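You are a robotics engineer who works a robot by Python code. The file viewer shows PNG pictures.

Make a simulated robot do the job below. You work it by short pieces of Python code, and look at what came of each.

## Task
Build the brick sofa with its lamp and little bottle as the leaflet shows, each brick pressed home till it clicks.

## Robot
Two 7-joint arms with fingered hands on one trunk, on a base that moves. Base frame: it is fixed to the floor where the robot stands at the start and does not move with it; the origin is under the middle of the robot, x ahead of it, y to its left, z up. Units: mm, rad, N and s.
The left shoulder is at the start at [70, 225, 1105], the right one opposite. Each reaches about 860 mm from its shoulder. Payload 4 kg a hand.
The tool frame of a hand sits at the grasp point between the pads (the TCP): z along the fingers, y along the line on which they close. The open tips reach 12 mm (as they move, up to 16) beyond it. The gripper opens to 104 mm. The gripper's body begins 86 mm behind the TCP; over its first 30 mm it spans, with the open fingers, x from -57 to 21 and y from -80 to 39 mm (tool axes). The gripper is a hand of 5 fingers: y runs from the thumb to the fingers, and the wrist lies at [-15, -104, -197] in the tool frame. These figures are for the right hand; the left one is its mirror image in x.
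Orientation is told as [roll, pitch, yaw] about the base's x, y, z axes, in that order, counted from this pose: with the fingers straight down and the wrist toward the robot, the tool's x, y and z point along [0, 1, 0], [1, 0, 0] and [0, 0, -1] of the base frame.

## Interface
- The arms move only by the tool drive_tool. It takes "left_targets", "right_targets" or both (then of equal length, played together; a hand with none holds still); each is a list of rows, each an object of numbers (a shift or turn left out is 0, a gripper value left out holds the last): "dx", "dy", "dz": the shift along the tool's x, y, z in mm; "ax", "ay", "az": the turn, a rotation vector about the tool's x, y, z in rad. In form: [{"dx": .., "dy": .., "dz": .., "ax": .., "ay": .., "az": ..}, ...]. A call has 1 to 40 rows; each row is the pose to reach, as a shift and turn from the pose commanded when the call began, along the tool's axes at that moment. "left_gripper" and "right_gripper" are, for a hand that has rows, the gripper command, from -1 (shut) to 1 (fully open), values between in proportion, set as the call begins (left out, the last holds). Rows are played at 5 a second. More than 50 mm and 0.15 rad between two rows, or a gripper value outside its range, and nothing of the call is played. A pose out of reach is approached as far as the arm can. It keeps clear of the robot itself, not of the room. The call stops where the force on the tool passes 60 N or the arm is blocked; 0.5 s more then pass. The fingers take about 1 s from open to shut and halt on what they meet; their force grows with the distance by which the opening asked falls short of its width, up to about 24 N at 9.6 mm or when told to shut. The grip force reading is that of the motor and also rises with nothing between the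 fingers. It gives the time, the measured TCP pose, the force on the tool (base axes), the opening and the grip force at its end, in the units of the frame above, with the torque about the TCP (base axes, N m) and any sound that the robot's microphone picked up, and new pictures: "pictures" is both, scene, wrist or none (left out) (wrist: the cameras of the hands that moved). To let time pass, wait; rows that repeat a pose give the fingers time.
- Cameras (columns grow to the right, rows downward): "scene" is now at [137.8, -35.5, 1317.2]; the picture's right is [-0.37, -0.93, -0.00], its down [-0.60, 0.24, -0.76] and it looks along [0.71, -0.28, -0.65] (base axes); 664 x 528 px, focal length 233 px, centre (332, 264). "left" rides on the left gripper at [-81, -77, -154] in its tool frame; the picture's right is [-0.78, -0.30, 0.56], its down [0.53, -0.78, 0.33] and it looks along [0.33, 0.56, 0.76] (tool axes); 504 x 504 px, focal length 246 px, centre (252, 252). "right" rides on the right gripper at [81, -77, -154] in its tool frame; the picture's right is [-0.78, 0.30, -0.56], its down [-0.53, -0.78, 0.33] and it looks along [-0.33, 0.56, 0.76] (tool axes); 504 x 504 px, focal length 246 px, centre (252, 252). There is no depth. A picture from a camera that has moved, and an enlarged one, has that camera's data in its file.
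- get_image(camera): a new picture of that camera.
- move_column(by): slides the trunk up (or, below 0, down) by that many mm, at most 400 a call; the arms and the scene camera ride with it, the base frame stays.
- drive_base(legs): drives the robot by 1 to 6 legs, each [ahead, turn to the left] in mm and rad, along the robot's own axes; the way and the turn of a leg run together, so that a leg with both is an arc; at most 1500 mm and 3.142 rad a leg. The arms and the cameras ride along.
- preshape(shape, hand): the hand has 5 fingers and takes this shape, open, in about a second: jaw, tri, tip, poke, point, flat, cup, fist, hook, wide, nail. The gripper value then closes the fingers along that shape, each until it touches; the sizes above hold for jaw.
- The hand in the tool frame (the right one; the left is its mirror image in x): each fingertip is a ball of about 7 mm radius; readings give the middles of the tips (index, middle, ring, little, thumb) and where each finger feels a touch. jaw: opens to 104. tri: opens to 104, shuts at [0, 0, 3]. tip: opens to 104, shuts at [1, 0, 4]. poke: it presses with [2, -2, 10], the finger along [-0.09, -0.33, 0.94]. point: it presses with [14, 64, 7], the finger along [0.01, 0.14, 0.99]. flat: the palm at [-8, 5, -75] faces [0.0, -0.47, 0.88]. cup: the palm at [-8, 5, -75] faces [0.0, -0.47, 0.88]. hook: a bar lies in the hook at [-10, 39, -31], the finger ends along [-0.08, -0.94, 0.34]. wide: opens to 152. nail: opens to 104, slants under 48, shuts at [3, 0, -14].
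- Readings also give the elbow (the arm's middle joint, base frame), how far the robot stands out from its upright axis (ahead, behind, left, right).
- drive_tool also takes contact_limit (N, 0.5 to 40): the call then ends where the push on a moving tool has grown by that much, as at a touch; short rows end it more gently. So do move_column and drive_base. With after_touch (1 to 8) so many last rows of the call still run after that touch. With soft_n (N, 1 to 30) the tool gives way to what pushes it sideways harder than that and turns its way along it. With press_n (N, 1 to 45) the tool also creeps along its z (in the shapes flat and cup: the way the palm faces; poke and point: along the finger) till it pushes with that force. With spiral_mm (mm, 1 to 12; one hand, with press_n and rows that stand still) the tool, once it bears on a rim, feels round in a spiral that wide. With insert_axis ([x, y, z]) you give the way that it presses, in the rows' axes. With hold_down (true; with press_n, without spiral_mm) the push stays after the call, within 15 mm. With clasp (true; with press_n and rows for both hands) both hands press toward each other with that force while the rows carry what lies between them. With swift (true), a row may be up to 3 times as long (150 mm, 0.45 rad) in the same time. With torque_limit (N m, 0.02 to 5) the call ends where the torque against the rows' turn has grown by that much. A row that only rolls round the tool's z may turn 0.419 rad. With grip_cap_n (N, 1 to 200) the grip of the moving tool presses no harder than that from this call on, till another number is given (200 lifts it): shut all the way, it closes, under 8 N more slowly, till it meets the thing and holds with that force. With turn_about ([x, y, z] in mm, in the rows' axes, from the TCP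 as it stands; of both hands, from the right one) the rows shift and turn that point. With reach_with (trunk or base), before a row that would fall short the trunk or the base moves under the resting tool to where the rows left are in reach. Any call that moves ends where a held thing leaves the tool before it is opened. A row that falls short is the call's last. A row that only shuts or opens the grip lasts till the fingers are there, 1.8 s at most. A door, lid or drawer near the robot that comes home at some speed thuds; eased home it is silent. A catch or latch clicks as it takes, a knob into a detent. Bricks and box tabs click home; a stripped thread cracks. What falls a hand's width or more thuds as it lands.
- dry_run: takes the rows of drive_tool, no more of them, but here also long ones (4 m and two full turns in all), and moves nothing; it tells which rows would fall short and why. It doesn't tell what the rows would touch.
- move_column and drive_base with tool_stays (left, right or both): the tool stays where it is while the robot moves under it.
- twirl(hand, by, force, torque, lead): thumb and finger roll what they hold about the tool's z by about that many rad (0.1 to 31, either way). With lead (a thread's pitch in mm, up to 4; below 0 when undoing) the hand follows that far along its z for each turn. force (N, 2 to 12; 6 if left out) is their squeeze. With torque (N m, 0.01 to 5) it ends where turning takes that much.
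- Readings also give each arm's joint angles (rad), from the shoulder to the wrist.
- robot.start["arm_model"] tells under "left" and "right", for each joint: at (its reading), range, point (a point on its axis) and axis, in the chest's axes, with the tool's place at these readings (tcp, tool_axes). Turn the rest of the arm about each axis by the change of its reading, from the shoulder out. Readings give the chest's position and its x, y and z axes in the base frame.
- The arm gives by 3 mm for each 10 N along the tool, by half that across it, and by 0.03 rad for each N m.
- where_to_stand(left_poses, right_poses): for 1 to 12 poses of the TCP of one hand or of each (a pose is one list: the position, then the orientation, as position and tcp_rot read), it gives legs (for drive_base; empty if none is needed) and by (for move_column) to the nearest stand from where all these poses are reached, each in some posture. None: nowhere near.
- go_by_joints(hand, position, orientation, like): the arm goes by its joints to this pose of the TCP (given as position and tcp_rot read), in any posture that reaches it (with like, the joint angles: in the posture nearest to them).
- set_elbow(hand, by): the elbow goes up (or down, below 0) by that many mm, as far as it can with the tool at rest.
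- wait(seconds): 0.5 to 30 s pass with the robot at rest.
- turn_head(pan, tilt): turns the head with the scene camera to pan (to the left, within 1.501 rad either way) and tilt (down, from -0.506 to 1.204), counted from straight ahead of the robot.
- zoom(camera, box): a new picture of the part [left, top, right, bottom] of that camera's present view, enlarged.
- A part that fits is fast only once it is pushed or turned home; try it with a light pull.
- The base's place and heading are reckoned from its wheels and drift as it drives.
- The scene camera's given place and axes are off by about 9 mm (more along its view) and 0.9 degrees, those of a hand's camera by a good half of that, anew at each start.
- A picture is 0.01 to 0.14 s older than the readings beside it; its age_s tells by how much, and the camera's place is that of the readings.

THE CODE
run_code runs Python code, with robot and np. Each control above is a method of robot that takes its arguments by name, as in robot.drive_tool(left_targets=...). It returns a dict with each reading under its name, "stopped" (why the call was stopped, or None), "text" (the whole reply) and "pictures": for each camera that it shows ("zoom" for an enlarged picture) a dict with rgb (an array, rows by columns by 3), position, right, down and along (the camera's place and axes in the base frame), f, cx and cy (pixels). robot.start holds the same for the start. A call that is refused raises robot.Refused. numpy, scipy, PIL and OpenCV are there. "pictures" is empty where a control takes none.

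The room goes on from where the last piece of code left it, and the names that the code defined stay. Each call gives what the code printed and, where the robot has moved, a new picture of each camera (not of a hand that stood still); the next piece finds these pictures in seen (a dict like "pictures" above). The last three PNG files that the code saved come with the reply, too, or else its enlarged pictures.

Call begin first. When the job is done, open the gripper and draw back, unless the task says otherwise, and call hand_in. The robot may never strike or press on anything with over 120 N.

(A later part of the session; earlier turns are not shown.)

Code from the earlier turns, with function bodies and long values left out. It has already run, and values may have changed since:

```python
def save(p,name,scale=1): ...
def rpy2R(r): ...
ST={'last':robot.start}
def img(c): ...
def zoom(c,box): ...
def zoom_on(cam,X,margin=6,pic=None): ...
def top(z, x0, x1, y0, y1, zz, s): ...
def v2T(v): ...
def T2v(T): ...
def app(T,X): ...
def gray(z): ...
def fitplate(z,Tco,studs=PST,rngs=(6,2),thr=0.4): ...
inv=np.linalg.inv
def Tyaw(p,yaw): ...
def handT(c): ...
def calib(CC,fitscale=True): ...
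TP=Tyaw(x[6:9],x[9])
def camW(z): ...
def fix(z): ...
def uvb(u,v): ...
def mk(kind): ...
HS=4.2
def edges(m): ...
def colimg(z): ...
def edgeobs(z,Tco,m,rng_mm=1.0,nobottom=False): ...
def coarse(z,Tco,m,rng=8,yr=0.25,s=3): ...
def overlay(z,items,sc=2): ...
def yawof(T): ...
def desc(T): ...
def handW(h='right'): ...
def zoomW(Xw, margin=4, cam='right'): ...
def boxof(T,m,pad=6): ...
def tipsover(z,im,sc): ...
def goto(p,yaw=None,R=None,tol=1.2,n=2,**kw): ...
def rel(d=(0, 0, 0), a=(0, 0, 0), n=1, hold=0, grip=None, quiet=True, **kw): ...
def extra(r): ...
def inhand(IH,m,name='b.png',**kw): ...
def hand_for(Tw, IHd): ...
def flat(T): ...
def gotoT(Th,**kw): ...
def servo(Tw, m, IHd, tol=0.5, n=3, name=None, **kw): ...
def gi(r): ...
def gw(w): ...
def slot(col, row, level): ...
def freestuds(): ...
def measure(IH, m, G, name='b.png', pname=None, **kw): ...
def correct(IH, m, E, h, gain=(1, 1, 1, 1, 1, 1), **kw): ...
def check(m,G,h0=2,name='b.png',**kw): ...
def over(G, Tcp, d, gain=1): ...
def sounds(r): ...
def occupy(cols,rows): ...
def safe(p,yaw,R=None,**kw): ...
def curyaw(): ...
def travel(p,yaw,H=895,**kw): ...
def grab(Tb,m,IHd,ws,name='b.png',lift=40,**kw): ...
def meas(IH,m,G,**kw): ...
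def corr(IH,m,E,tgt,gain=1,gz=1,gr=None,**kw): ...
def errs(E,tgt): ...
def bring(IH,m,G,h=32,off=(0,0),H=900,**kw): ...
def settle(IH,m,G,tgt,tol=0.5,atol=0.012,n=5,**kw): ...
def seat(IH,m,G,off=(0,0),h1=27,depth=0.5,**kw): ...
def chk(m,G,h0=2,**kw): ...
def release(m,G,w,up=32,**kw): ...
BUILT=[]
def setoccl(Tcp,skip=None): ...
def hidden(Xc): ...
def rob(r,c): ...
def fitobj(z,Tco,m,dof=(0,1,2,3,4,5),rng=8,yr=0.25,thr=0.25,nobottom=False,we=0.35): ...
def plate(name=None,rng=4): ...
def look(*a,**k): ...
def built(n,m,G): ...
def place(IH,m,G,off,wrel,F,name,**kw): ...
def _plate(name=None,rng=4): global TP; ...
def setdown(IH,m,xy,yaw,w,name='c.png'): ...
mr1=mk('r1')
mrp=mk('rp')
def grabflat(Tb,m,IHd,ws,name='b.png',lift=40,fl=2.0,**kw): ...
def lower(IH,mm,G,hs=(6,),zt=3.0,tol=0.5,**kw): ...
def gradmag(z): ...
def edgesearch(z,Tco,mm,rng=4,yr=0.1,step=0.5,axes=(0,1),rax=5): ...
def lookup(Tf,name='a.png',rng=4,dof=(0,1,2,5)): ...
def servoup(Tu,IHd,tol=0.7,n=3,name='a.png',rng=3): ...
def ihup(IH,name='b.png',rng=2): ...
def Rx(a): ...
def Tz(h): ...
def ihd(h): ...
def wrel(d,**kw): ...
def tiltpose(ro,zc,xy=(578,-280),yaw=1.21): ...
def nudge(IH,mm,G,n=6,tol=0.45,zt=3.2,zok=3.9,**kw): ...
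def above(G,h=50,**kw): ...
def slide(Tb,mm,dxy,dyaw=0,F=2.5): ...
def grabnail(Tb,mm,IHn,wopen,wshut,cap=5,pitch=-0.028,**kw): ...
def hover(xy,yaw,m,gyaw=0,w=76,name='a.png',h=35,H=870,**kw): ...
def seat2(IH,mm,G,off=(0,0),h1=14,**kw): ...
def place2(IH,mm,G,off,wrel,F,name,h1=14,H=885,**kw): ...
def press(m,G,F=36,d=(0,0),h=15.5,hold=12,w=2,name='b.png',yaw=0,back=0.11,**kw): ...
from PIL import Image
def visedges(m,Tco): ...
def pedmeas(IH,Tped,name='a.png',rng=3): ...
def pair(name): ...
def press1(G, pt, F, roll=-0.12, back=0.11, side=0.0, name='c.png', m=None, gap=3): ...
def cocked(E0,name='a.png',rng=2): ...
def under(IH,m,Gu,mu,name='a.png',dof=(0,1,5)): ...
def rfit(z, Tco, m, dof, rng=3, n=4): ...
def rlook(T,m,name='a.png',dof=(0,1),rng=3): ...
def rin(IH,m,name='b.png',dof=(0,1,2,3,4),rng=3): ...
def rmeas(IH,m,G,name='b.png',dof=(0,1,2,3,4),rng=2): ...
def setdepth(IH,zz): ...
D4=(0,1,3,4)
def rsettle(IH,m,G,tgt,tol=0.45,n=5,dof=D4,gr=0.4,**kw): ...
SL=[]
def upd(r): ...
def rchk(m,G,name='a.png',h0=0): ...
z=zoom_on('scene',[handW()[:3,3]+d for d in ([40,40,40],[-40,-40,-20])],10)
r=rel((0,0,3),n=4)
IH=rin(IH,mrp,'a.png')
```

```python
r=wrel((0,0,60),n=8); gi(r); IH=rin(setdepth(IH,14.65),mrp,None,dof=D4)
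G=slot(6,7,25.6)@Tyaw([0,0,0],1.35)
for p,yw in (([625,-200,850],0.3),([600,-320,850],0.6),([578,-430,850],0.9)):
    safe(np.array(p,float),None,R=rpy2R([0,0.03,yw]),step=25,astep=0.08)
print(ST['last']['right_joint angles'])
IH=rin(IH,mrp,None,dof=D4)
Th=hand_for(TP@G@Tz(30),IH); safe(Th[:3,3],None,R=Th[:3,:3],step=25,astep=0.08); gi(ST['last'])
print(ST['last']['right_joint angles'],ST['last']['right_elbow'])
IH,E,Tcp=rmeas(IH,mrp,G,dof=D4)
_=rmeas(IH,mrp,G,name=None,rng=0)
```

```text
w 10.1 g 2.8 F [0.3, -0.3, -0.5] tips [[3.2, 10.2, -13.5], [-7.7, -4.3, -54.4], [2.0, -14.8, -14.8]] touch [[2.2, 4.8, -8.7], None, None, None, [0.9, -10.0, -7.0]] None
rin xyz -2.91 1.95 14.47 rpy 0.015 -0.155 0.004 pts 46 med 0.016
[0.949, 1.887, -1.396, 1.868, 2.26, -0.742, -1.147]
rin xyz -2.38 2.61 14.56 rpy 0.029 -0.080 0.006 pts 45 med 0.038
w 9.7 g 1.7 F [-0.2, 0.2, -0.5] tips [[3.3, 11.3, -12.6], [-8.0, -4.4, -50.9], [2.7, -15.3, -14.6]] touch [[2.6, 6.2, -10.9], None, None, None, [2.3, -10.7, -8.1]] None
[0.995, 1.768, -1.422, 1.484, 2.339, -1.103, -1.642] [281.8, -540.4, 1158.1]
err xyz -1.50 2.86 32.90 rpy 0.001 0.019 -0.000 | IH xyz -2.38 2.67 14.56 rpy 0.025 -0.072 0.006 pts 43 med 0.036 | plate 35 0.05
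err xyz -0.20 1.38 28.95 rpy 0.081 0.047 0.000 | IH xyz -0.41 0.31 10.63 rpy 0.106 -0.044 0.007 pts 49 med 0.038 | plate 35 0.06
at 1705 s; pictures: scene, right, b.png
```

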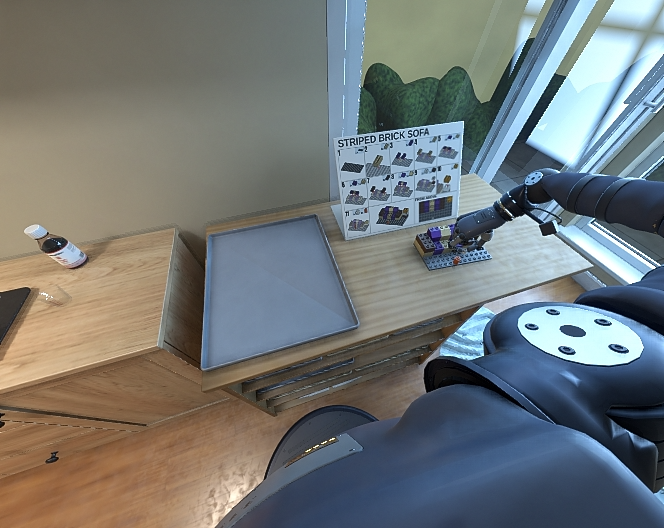

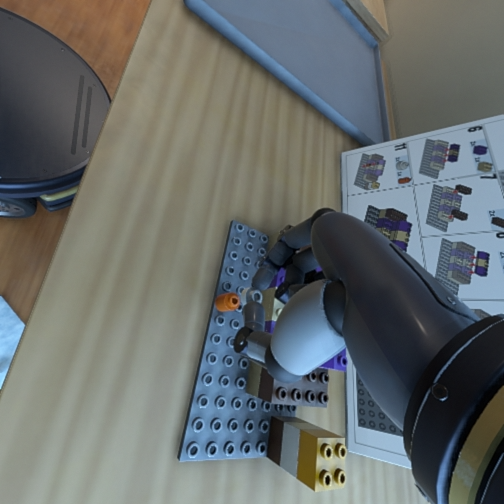

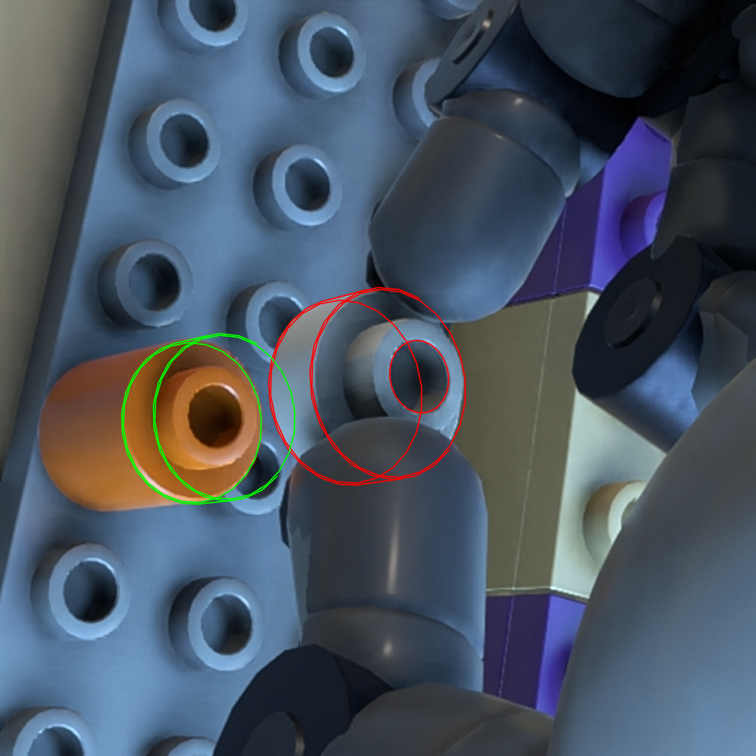

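```python
IH,E=rsettle(IH,mrp,G,[0,0,14],tol=0.9,n=3)
IH,E=rsettle(IH,mrp,G,[0,0,7],tol=0.4,n=6); gi(ST['last'])
```

```text
err xyz -1.55 2.99 32.98 rpy -0.001 0.022 0.000 | IH xyz -2.39 2.70 14.56 rpy 0.023 -0.069 0.007 pts 45 med 0.049 | plate 35 0.06
err xyz 0.57 -0.07 15.42 rpy 0.010 -0.021 0.000 | IH xyz -3.21 3.02 14.51 rpy 0.033 -0.112 0.005 pts 48 med 0.023 | plate 30 0.07
err xyz 0.27 -0.16 15.47 rpy 0.007 -0.030 0.000 | IH xyz -3.53 2.92 14.47 rpy 0.031 -0.121 0.005 pts 48 med 0.026 | plate 31 0.07
err xyz 1.97 -1.45 8.65 rpy 0.004 -0.011 0.000 | IH xyz -2.78 2.92 14.57 rpy 0.028 -0.111 0.006 pts 48 med 0.035 | plate 30 0.08
err xyz 0.19 0.06 7.45 rpy -0.006 0.090 -0.000 | IH xyz -2.06 3.48 14.66 rpy 0.019 -0.009 0.008 pts 48 med 0.040 | plate 34 0.09
w 9.4 g 1.2 F [-0.2, -0.1, 0.3] tips [[2.9, 11.1, -12.4], [-8.8, -3.3, -50.2], [2.8, -14.9, -15.3]] touch [[2.9, 6.3, -8.2], None, None, None, [3.3, -10.3, -8.3]] None
at 1710 s; pictures: scene, right, b.png
```

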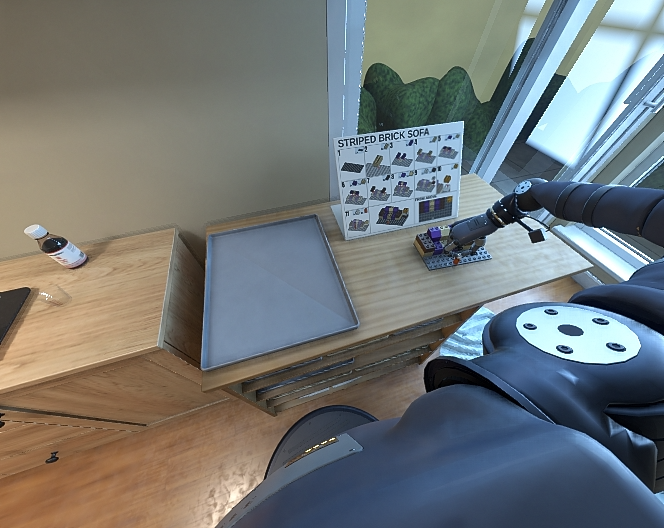

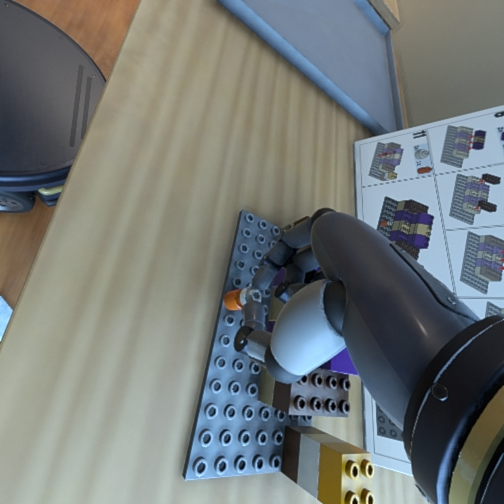

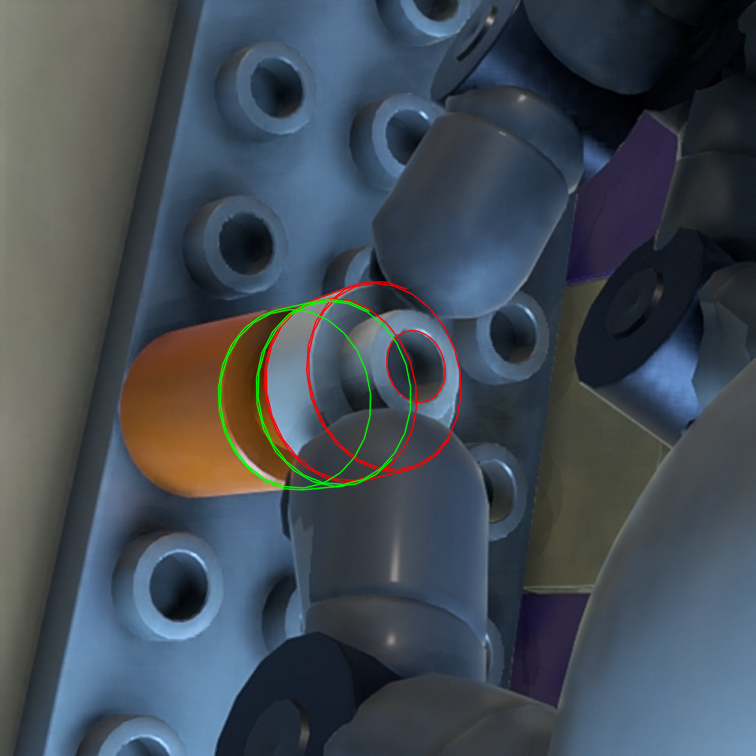

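```python
r=corr(IH,mrp,E,[0,0,2.0],gain=0.3,gr=0.4,n=11,contact_limit=1.3); gi(r)
IH,E,Tcp=rmeas(IH,mrp,G,dof=D4); print(ST['last']['right_mean force'])
```

```text
right p [587.0, -515.7, 806.9] rpy [-0.027, 0.074, 1.221] F [1.4, -0.1, 1.0] w 8.2 g 1.7 stop stopped in row 9 (right hand): the force on the tool changed by as much as was asked; the commanded pose now lies on the row's line, as far along as the tool got {}
w 8.2 g 1.7 F [1.4, -0.1, 1.0] tips [[3.5, 11.4, -12.3], [-9.4, -3.4, -50.8], [2.7, -13.7, -14.7]] touch [[2.8, 6.4, -7.1], None, None, None, [3.7, -9.6, -8.4]] stopped in row 9 (right hand): the force on the tool changed by as much as was asked; the commanded pose now lies on the row's line, as far along as the tool got
err xyz -0.13 0.46 4.69 rpy -0.030 0.103 0.000 | IH xyz -2.34 3.76 14.67 rpy -0.006 0.026 0.010 pts 48 med 0.045 | plate 33 0.08
[0.03, 0.49, 1.18]
at 1713 s; pictures: scene, b.png
```

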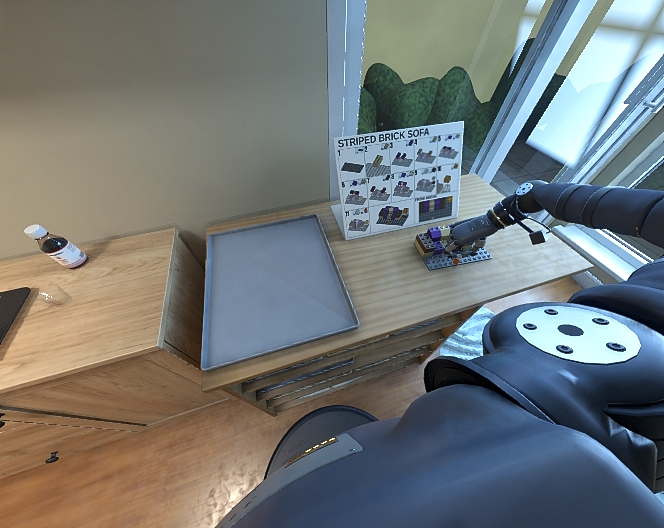

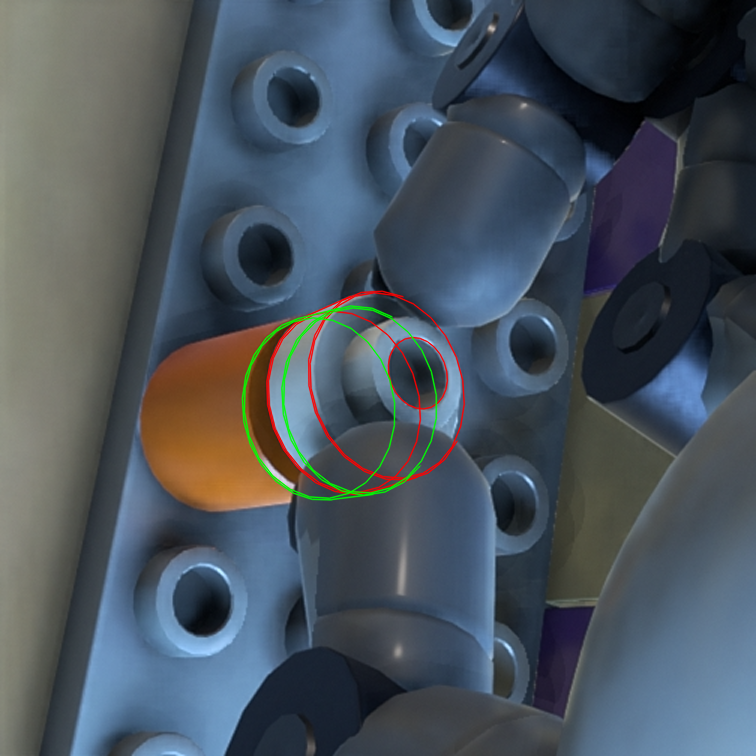

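```python
Bm=Tz(-HS-6.4)
v=T2v(IH@Bm@v2T(np.array([0,0,-0.5,0.02,-0.07,0]))@inv(IH@Bm))
r=rel(v[:3],v[3:],n=5,hold=3,press_n=2); gi(r)
IH,E,Tcp=rmeas(IH,mrp,G,dof=D4); print(ST['last']['right_mean force'])
Tco,info=rfit(zoomW(boxof(TP@G,mrp,8)),Tcp@G@Tz(3.3),mrp,(2,3,4),0); print(desc(inv(G)@inv(Tcp)@Tco),info)
```

```text
w 9.5 g 1.4 F [0.1, -0.7, 2.6] tips [[2.8, 10.5, -12.4], [-9.5, -4.4, -49.9], [2.6, -14.9, -14.3]] touch [[3.4, 5.3, -8.2], None, None, None, [2.7, -9.5, -8.6]] None
err xyz 0.08 0.34 4.11 rpy -0.037 0.067 -0.000 | IH xyz -1.98 3.77 14.66 rpy -0.033 0.063 0.008 pts 48 med 0.038 | plate 32 0.09
[0.39, -0.97, 2.31]
xyz 0.02 -0.00 2.93 rpy -0.027 -0.119 0.001 pts 33 med 0.084
at 1715 s; pictures: scene, right, b.png
```

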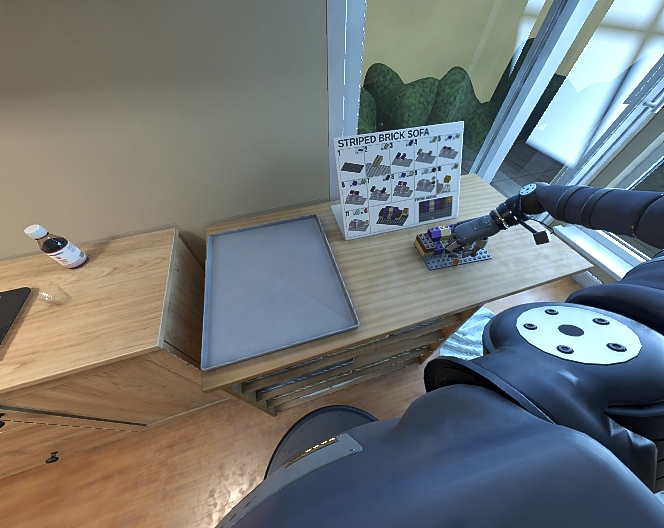

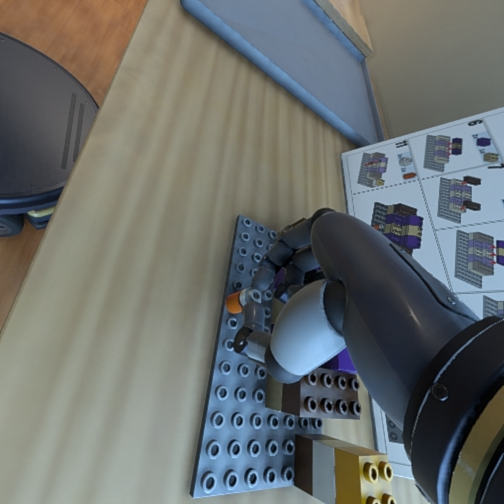

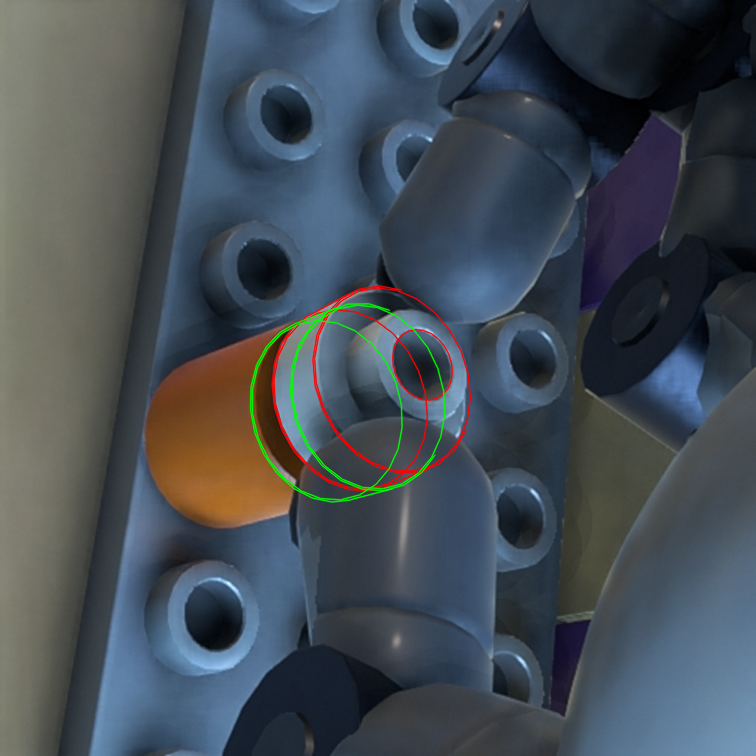

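```python
r=rel((-0.9,-0.6,0),n=4,hold=2,press_n=3); gi(r)
IH,E,Tcp=rmeas(IH,mrp,G,dof=D4,name='a.png'); print(ST['last']['right_mean force'])
```

```text
w 9.5 g 2.2 F [-0.6, 0.9, 2.0] tips [[2.8, 10.5, -12.4], [-9.5, -4.4, -49.9], [2.6, -14.9, -14.3]] touch [[3.3, 6.1, -8.4], None, None, None, [3.3, -10.4, -8.9]] None
err xyz -0.03 0.28 3.88 rpy -0.001 0.036 0.000 | IH xyz -2.05 3.72 14.66 rpy 0.003 0.031 0.010 pts 48 med 0.040 | plate 36 0.1
[-0.17, 0.88, 2.34]
at 1717 s; pictures: scene, a.png
```

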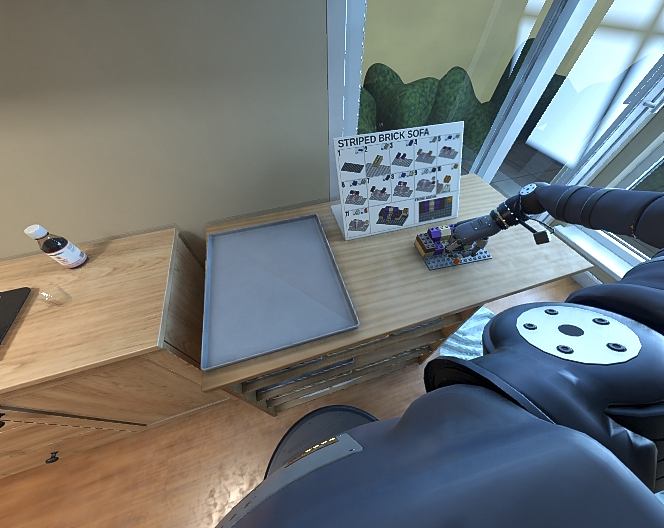

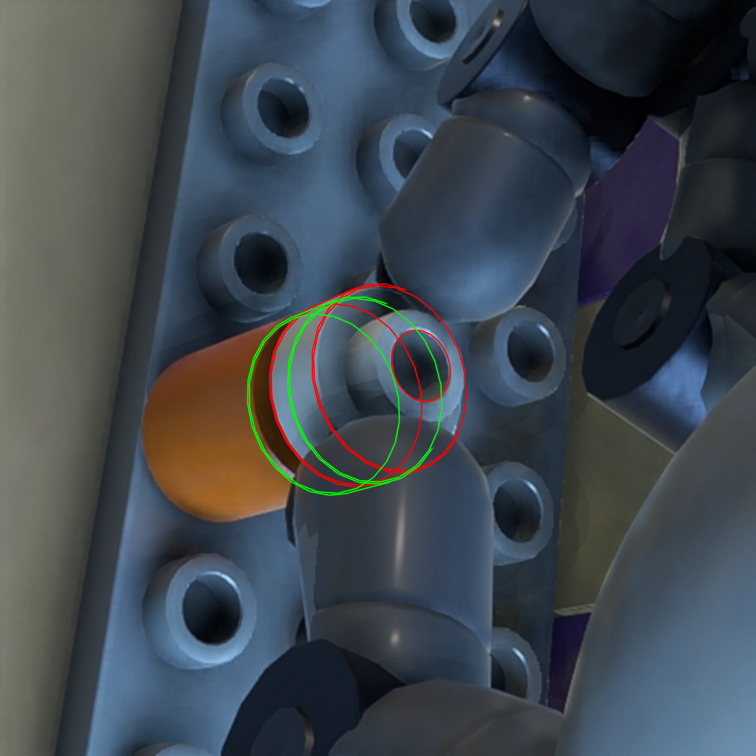

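```python
r=rel((0,0,0),hold=7,press_n=6); gi(r)
IH,E,Tcp=rmeas(IH,mrp,G,dof=D4,name='a.png'); print(ST['last']['right_mean force'])
```

```text
w 9.6 g 2.1 F [-0.9, -0.2, 5.2] tips [[3.5, 11.3, -12.7], [-8.6, -3.2, -50.3], [2.0, -14.5, -14.2]] touch [[3.6, 6.4, -8.1], None, None, None, [3.3, -9.6, -9.0]] None
err xyz 0.05 0.25 1.49 rpy 0.004 -0.001 -0.000 | IH xyz -2.00 3.47 14.66 rpy 0.009 -0.006 0.011 pts 51 med 0.048 | plate 36 0.1
[-0.5, -0.26, 5.15]
at 1720 s; pictures: scene, a.png
```

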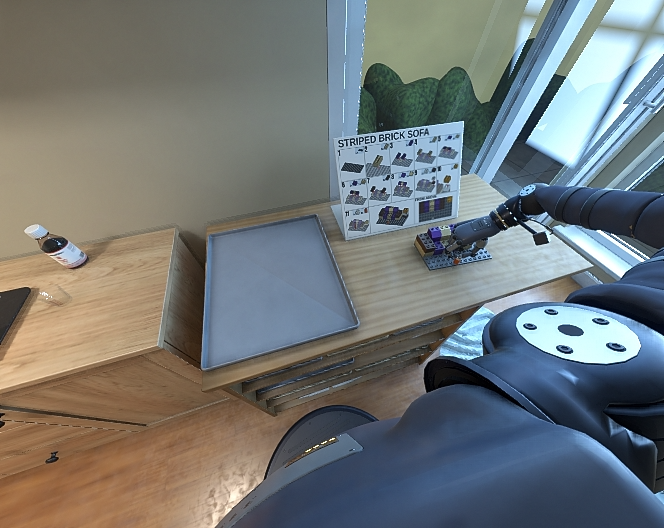

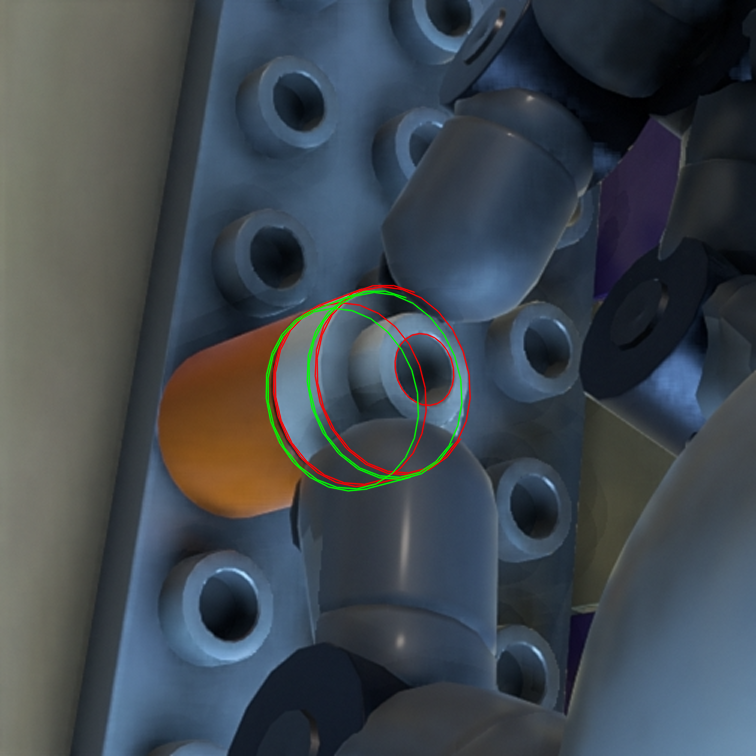

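```python
r=rel((0,0,0),hold=8,press_n=9); gi(r)
IH,E,Tcp=rmeas(IH,mrp,G,dof=D4,name='a.png'); print(ST['last']['right_mean force'],SL)
```

```text
HEARD 1721.8 ['heard: click']
w 10.4 g 3.8 F [-0.7, -1.4, 8.1] tips [[3.3, 10.3, -13.6], [-8.4, -3.4, -53.3], [2.5, -14.2, -15.3]] touch [[3.0, 6.1, -9.6], None, None, None, [3.4, -8.9, -9.1]] None
err xyz 0.33 -0.01 0.42 rpy -0.030 -0.030 0.000 | IH xyz -1.58 3.53 14.66 rpy -0.023 -0.036 0.011 pts 53 med 0.039 | plate 33 0.1
[-1.38, -1.75, 8.84] [(1721.8, ['heard: click'])]
at 1722 s; pictures: scene, a.png
```

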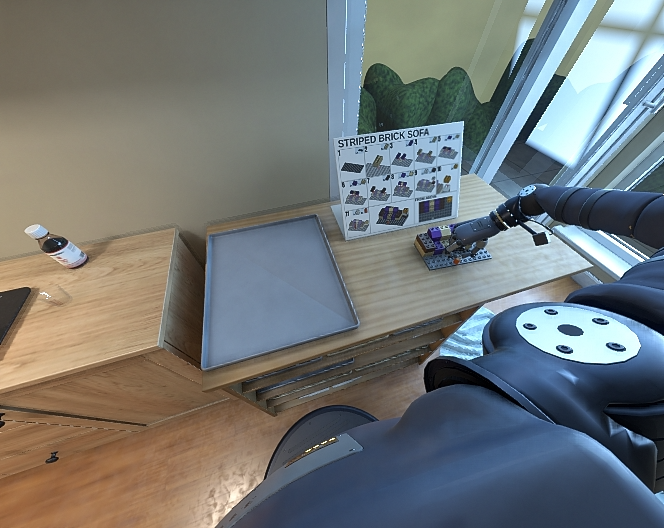

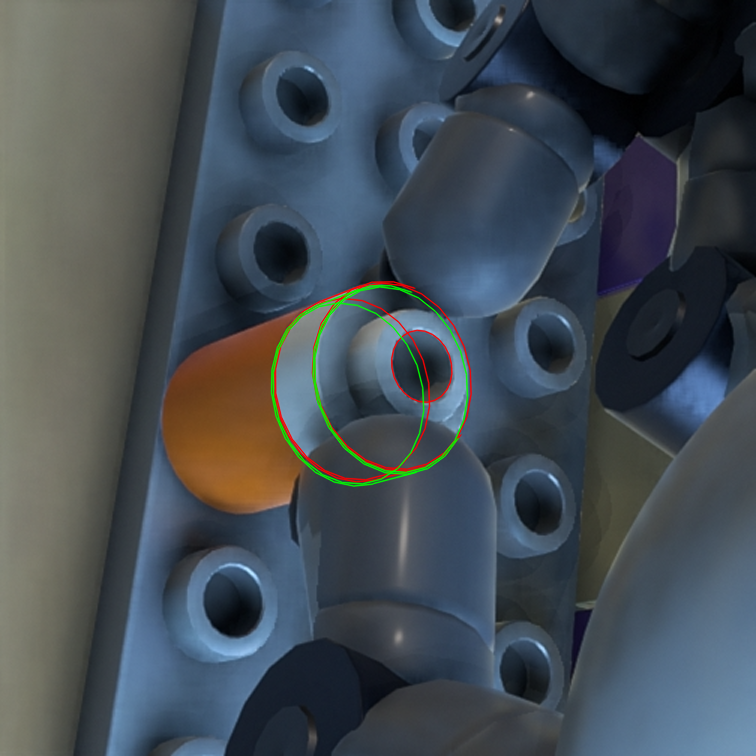

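```python
r=rel((0,0,2.2),n=3); gi(r)
for w in (15,20,28):
    r=rel(grip=gw(w),hold=4,grip_cap_n=200); gi(r)
    if r['right_touch'] is not None and w>=20: break
save(zoom('right',[205,255,295,345]),'a.png',1.5)
```

```text
w 10.3 g 3.9 F [-1.3, -2.2, 7.4] tips [[3.3, 10.3, -13.6], [-8.4, -3.4, -53.3], [2.5, -14.2, -15.3]] touch [[3.1, 5.9, -9.0], None, None, None, [3.0, -10.0, -9.5]] None
w 14.3 g 0.0 F [0.1, -0.6, 0.4] tips [[2.9, 15.3, -13.3], [-8.5, -3.9, -48.0], [2.3, -16.0, -15.2]] touch None None
Traceback (most recent call last):
  File "code174", line 4, in <module>
    if r['right_touch'] is not None and w>=20: break
       ~^^^^^^^^^^^^^^^
KeyError: 'right_touch'
at 1725 s; pictures: scene, right
```

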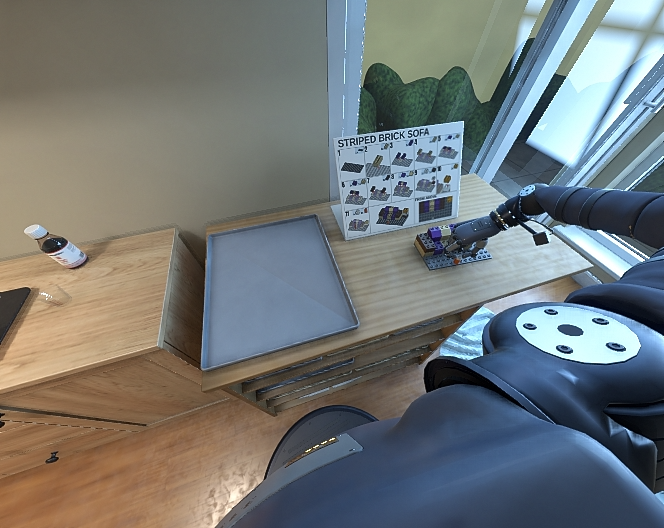

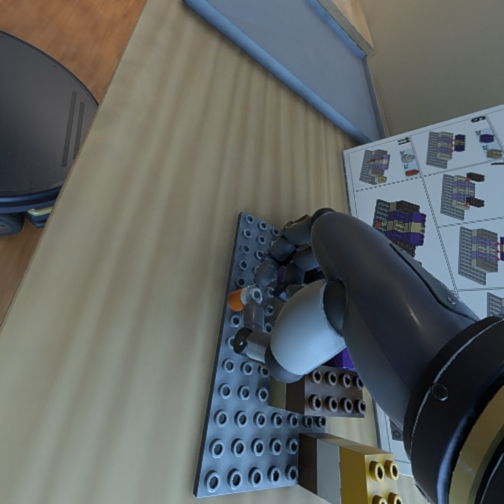

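```python
r=rel(grip=gw(30),hold=4); gi(r)
r=rel((0,0,38),n=6,contact_limit=3); gi(r)
E=rchk(mrp,G,'a.png'); E1=rchk(mr1,slot(6,7,19.2),'b.png')
save(zoomW(boxof(TP@slot(6,7,22),mr1,8)),'c.png',1.5); print(desc(TP))
```

```text
w 29.0 g 0.0 F [0.3, 0.3, 0.0] tips [[1.7, 22.0, -12.4], [-8.0, -4.1, -47.5], [2.0, -23.1, -14.9]] touch None None
w 29.0 g 0.1 F [-0.4, -0.8, 0.4] tips [[1.7, 22.0, -12.4], [-8.0, -4.1, -47.5], [2.0, -23.1, -14.9]] touch None None
(2,) xyz 0.00 -0.00 0.16 rpy 0.000 0.000 0.000 pts 73 med 0.134
(0, 1, 2) xyz 0.02 0.25 0.40 rpy 0.000 0.000 0.000 pts 77 med 0.034
(2, 3, 4) xyz -0.00 0.00 0.05 rpy -0.000 -0.031 0.000 pts 80 med 0.065
(2,) xyz -0.00 0.00 0.51 rpy -0.000 0.000 -0.000 pts 55 med 0.170
(0, 1, 2) xyz -0.78 -0.16 2.27 rpy -0.000 0.000 -0.000 pts 74 med 0.040
(2, 3, 4) xyz -0.00 0.00 0.37 rpy 0.016 -0.003 -0.000 pts 74 med 0.072
xyz 628.79 -540.02 789.82 rpy 0.000 0.000 -0.115
at 1730 s; pictures: scene, right, a.png, b.png, c.png
```

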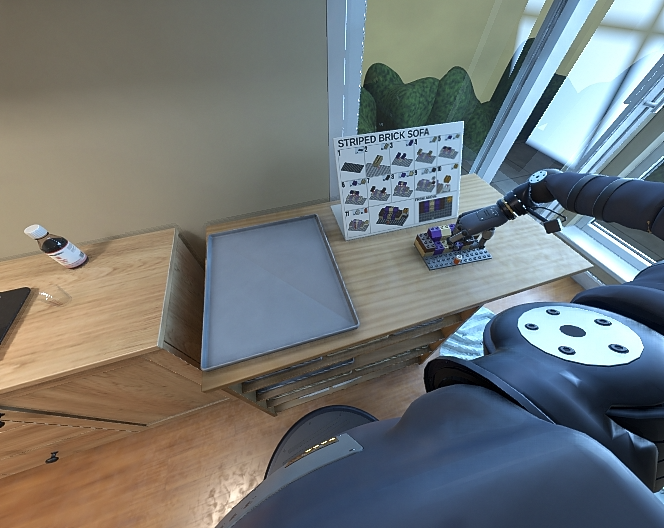

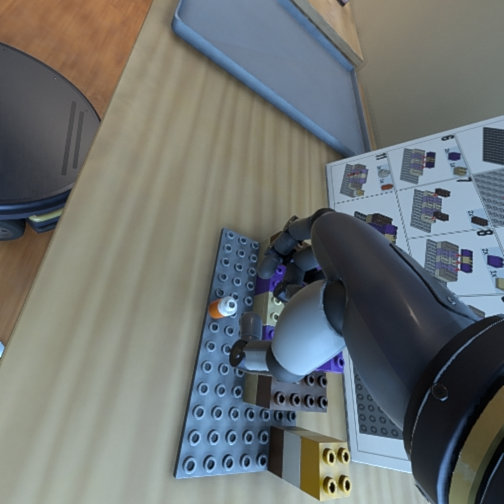

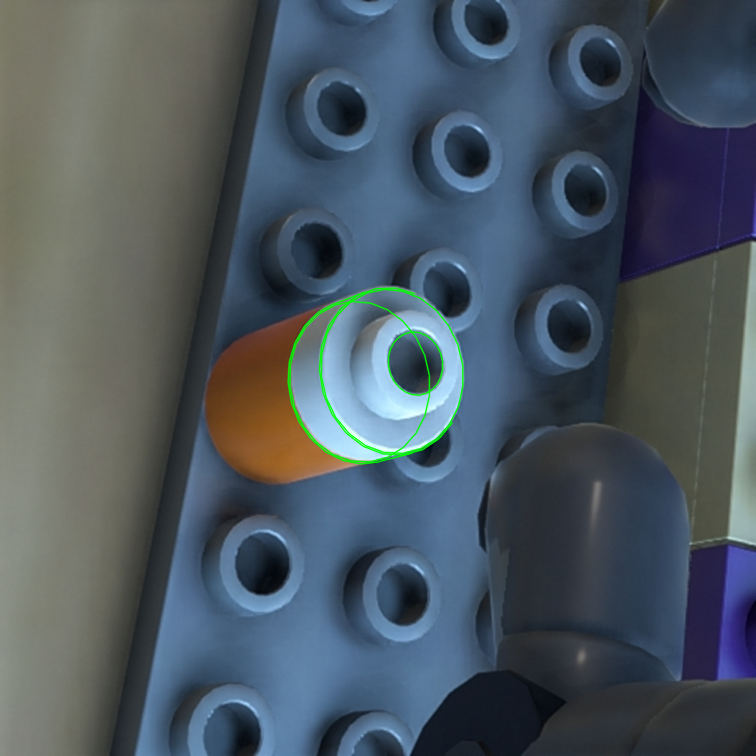

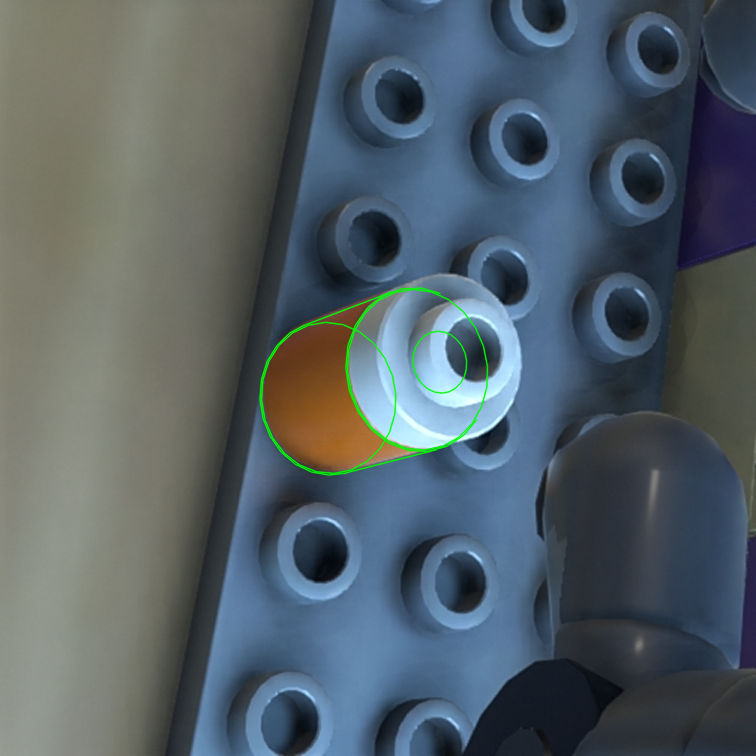

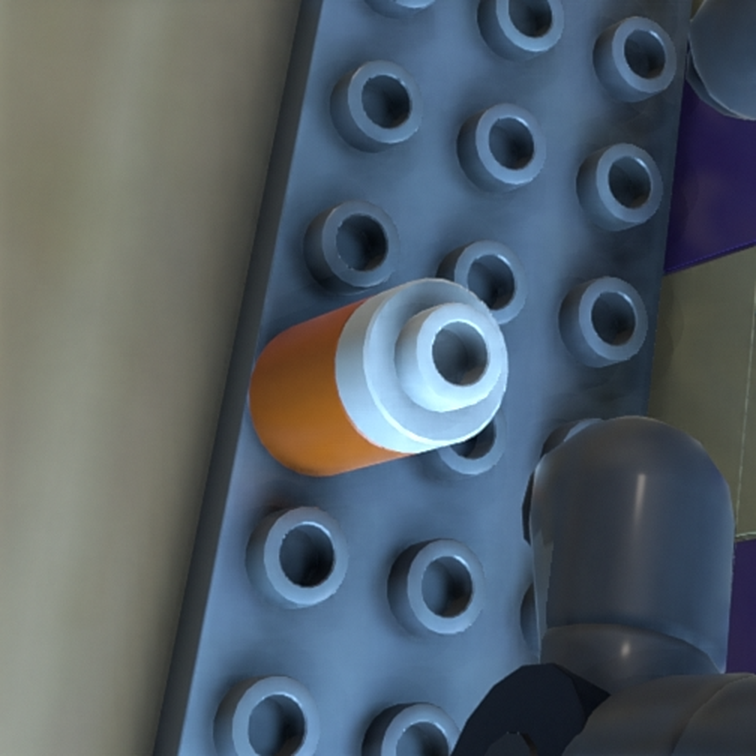

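```python
built('whp',mrp,slot(6,7,25.6))
r=wrel((0,0,50),n=3)
safe(np.array([560,-560,900.]),0.9)
r=upd(robot.preshape(shape='jaw',hand='right')); r=rel(grip=1.0,hold=4)
safe(np.array([590,-660,900.]),0.6)
print(ST['last']['right_joint angles'])
upd(robot.wait(seconds=0.5)); Tcp,n,e=plate(); print(desc(TP),n,e)
Xw=app(TP,np.array([[a,b,h] for a in(-60,60) for b in(-108,108) for h in(-10,62)]))
z=zoomW(Xw,2); save(z,'a.png',2)
Image.fromarray(overlay(z,[(Tcp@g,m,(0,255,0)) for n,m,g in BUILT if n in('psl','tsl','ye22','whp','br24','purpl','tanpl')],2)).save('b.png')
```

```text
[1.021, 1.785, -1.375, 1.018, 2.513, -1.189, -1.435]
xyz 629.67 -540.02 790.71 rpy 0.000 0.000 -0.116 43 0.06347138272878775
at 1739 s; pictures: scene, right, a.png, b.png
```

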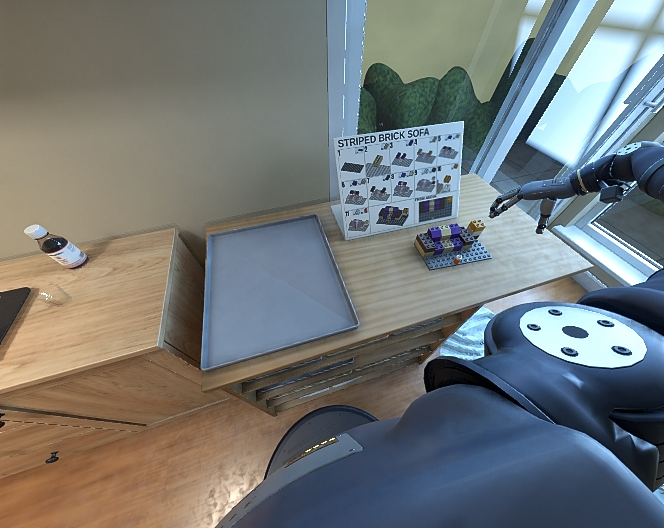

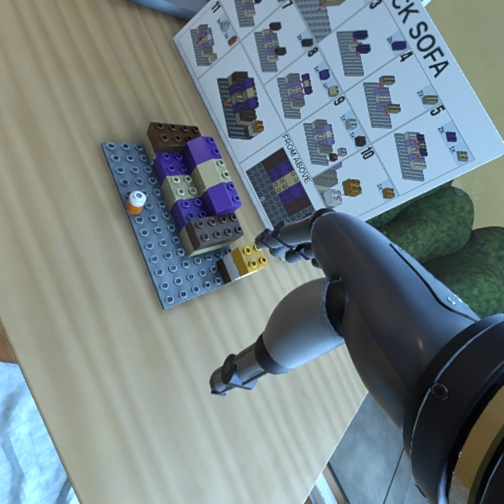

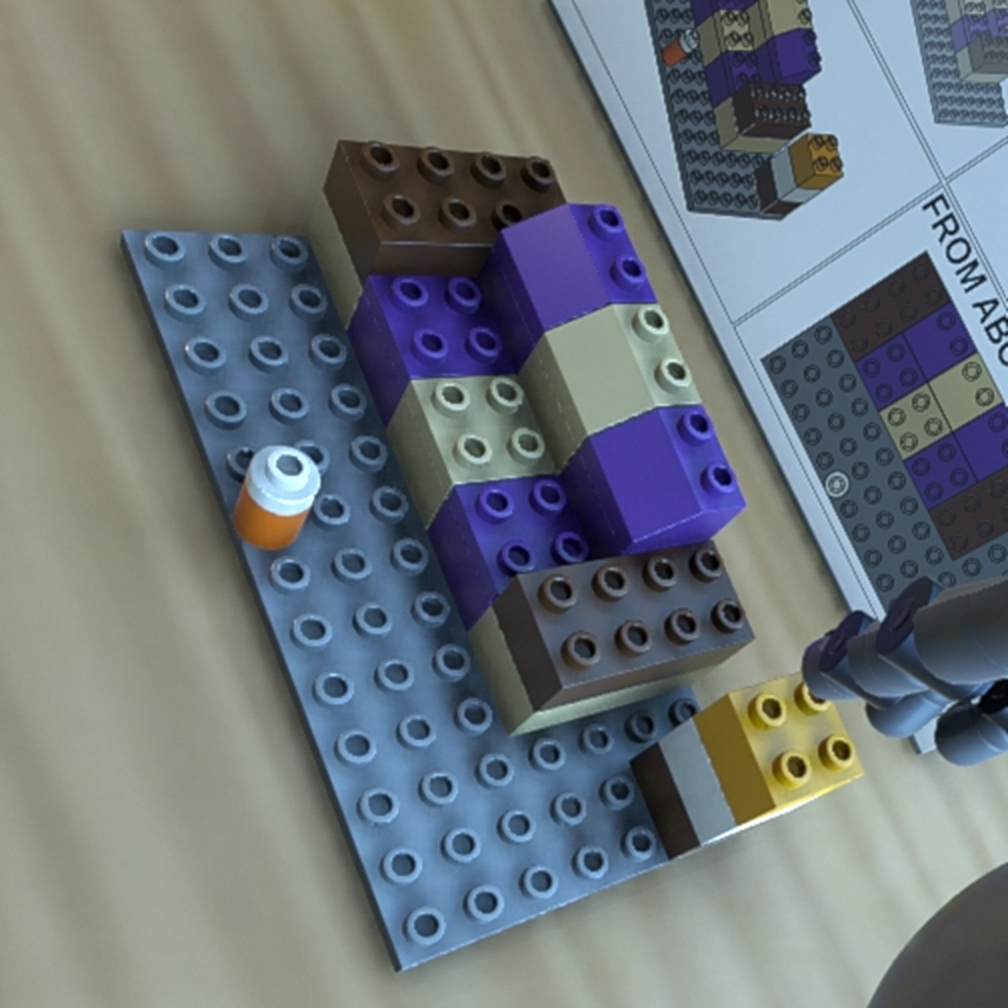

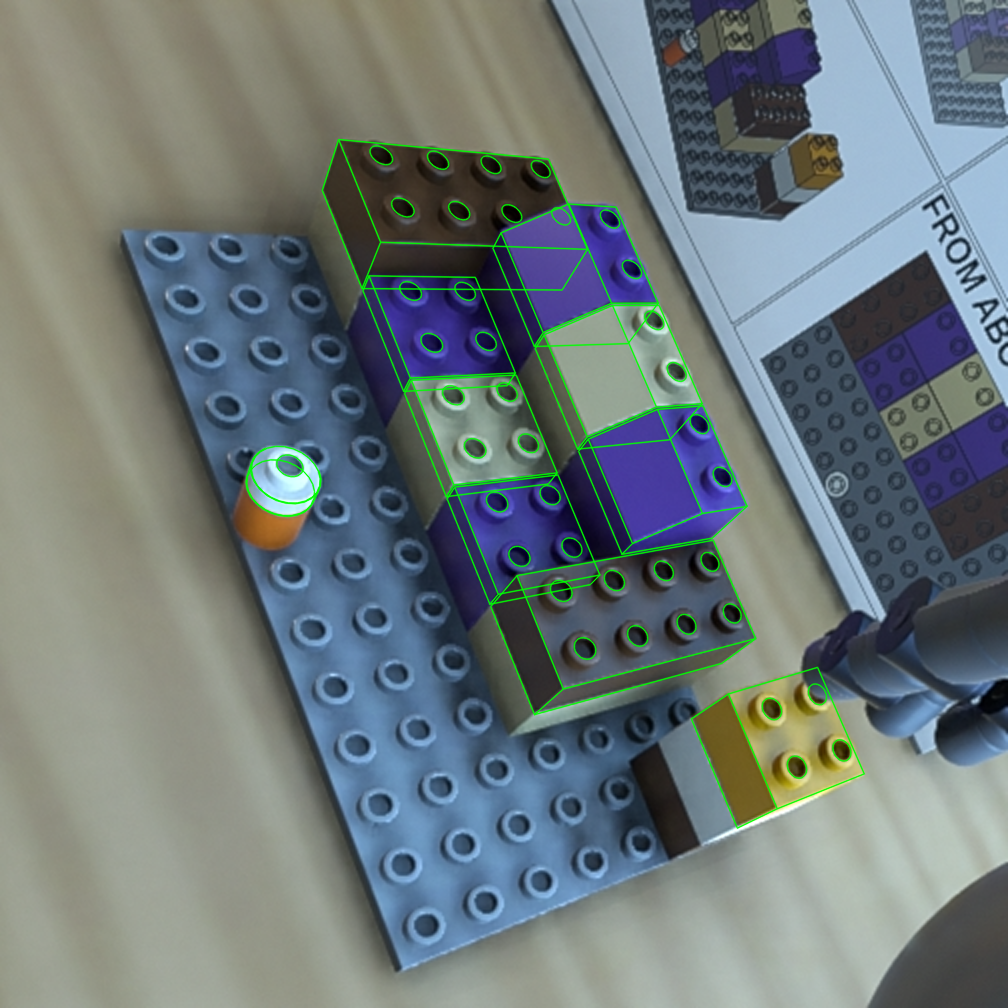

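```python
print(robot.start.keys())
P0=robot.start['pictures']; print(P0.keys())
p=P0['scene']; save(p,'a.png',1.5)
Image.fromarray(top(p,380,980,-800,250,783,1.0)).save('b.png')
Image.fromarray(top(img('scene'),380,980,-800,250,783,1.0)).save('c.png')
```

```text
dict_keys(['stopped', 'text', 'clock', 'left_position', 'left_tcp_rot', 'left_contact_force', 'left_torque', 'left_width', 'left_grip_force', 'left_shape', 'left_fingertips', 'left_joint angles', 'left_elbow', 'right_position', 'right_tcp_rot', 'right_contact_force', 'right_torque', 'right_width', 'right_grip_force', 'right_shape', 'right_fingertips', 'right_joint angles', 'right_elbow', 'trunk travel left (down, up)', 'robot x, y, heading', 'stands out', 'chest position', 'chest axes', 'head pan, tilt', 'pictures', 'arm_model'])
dict_keys(['scene', 'right', 'left'])
at 1741 s; pictures: a.png, b.png, c.png
```

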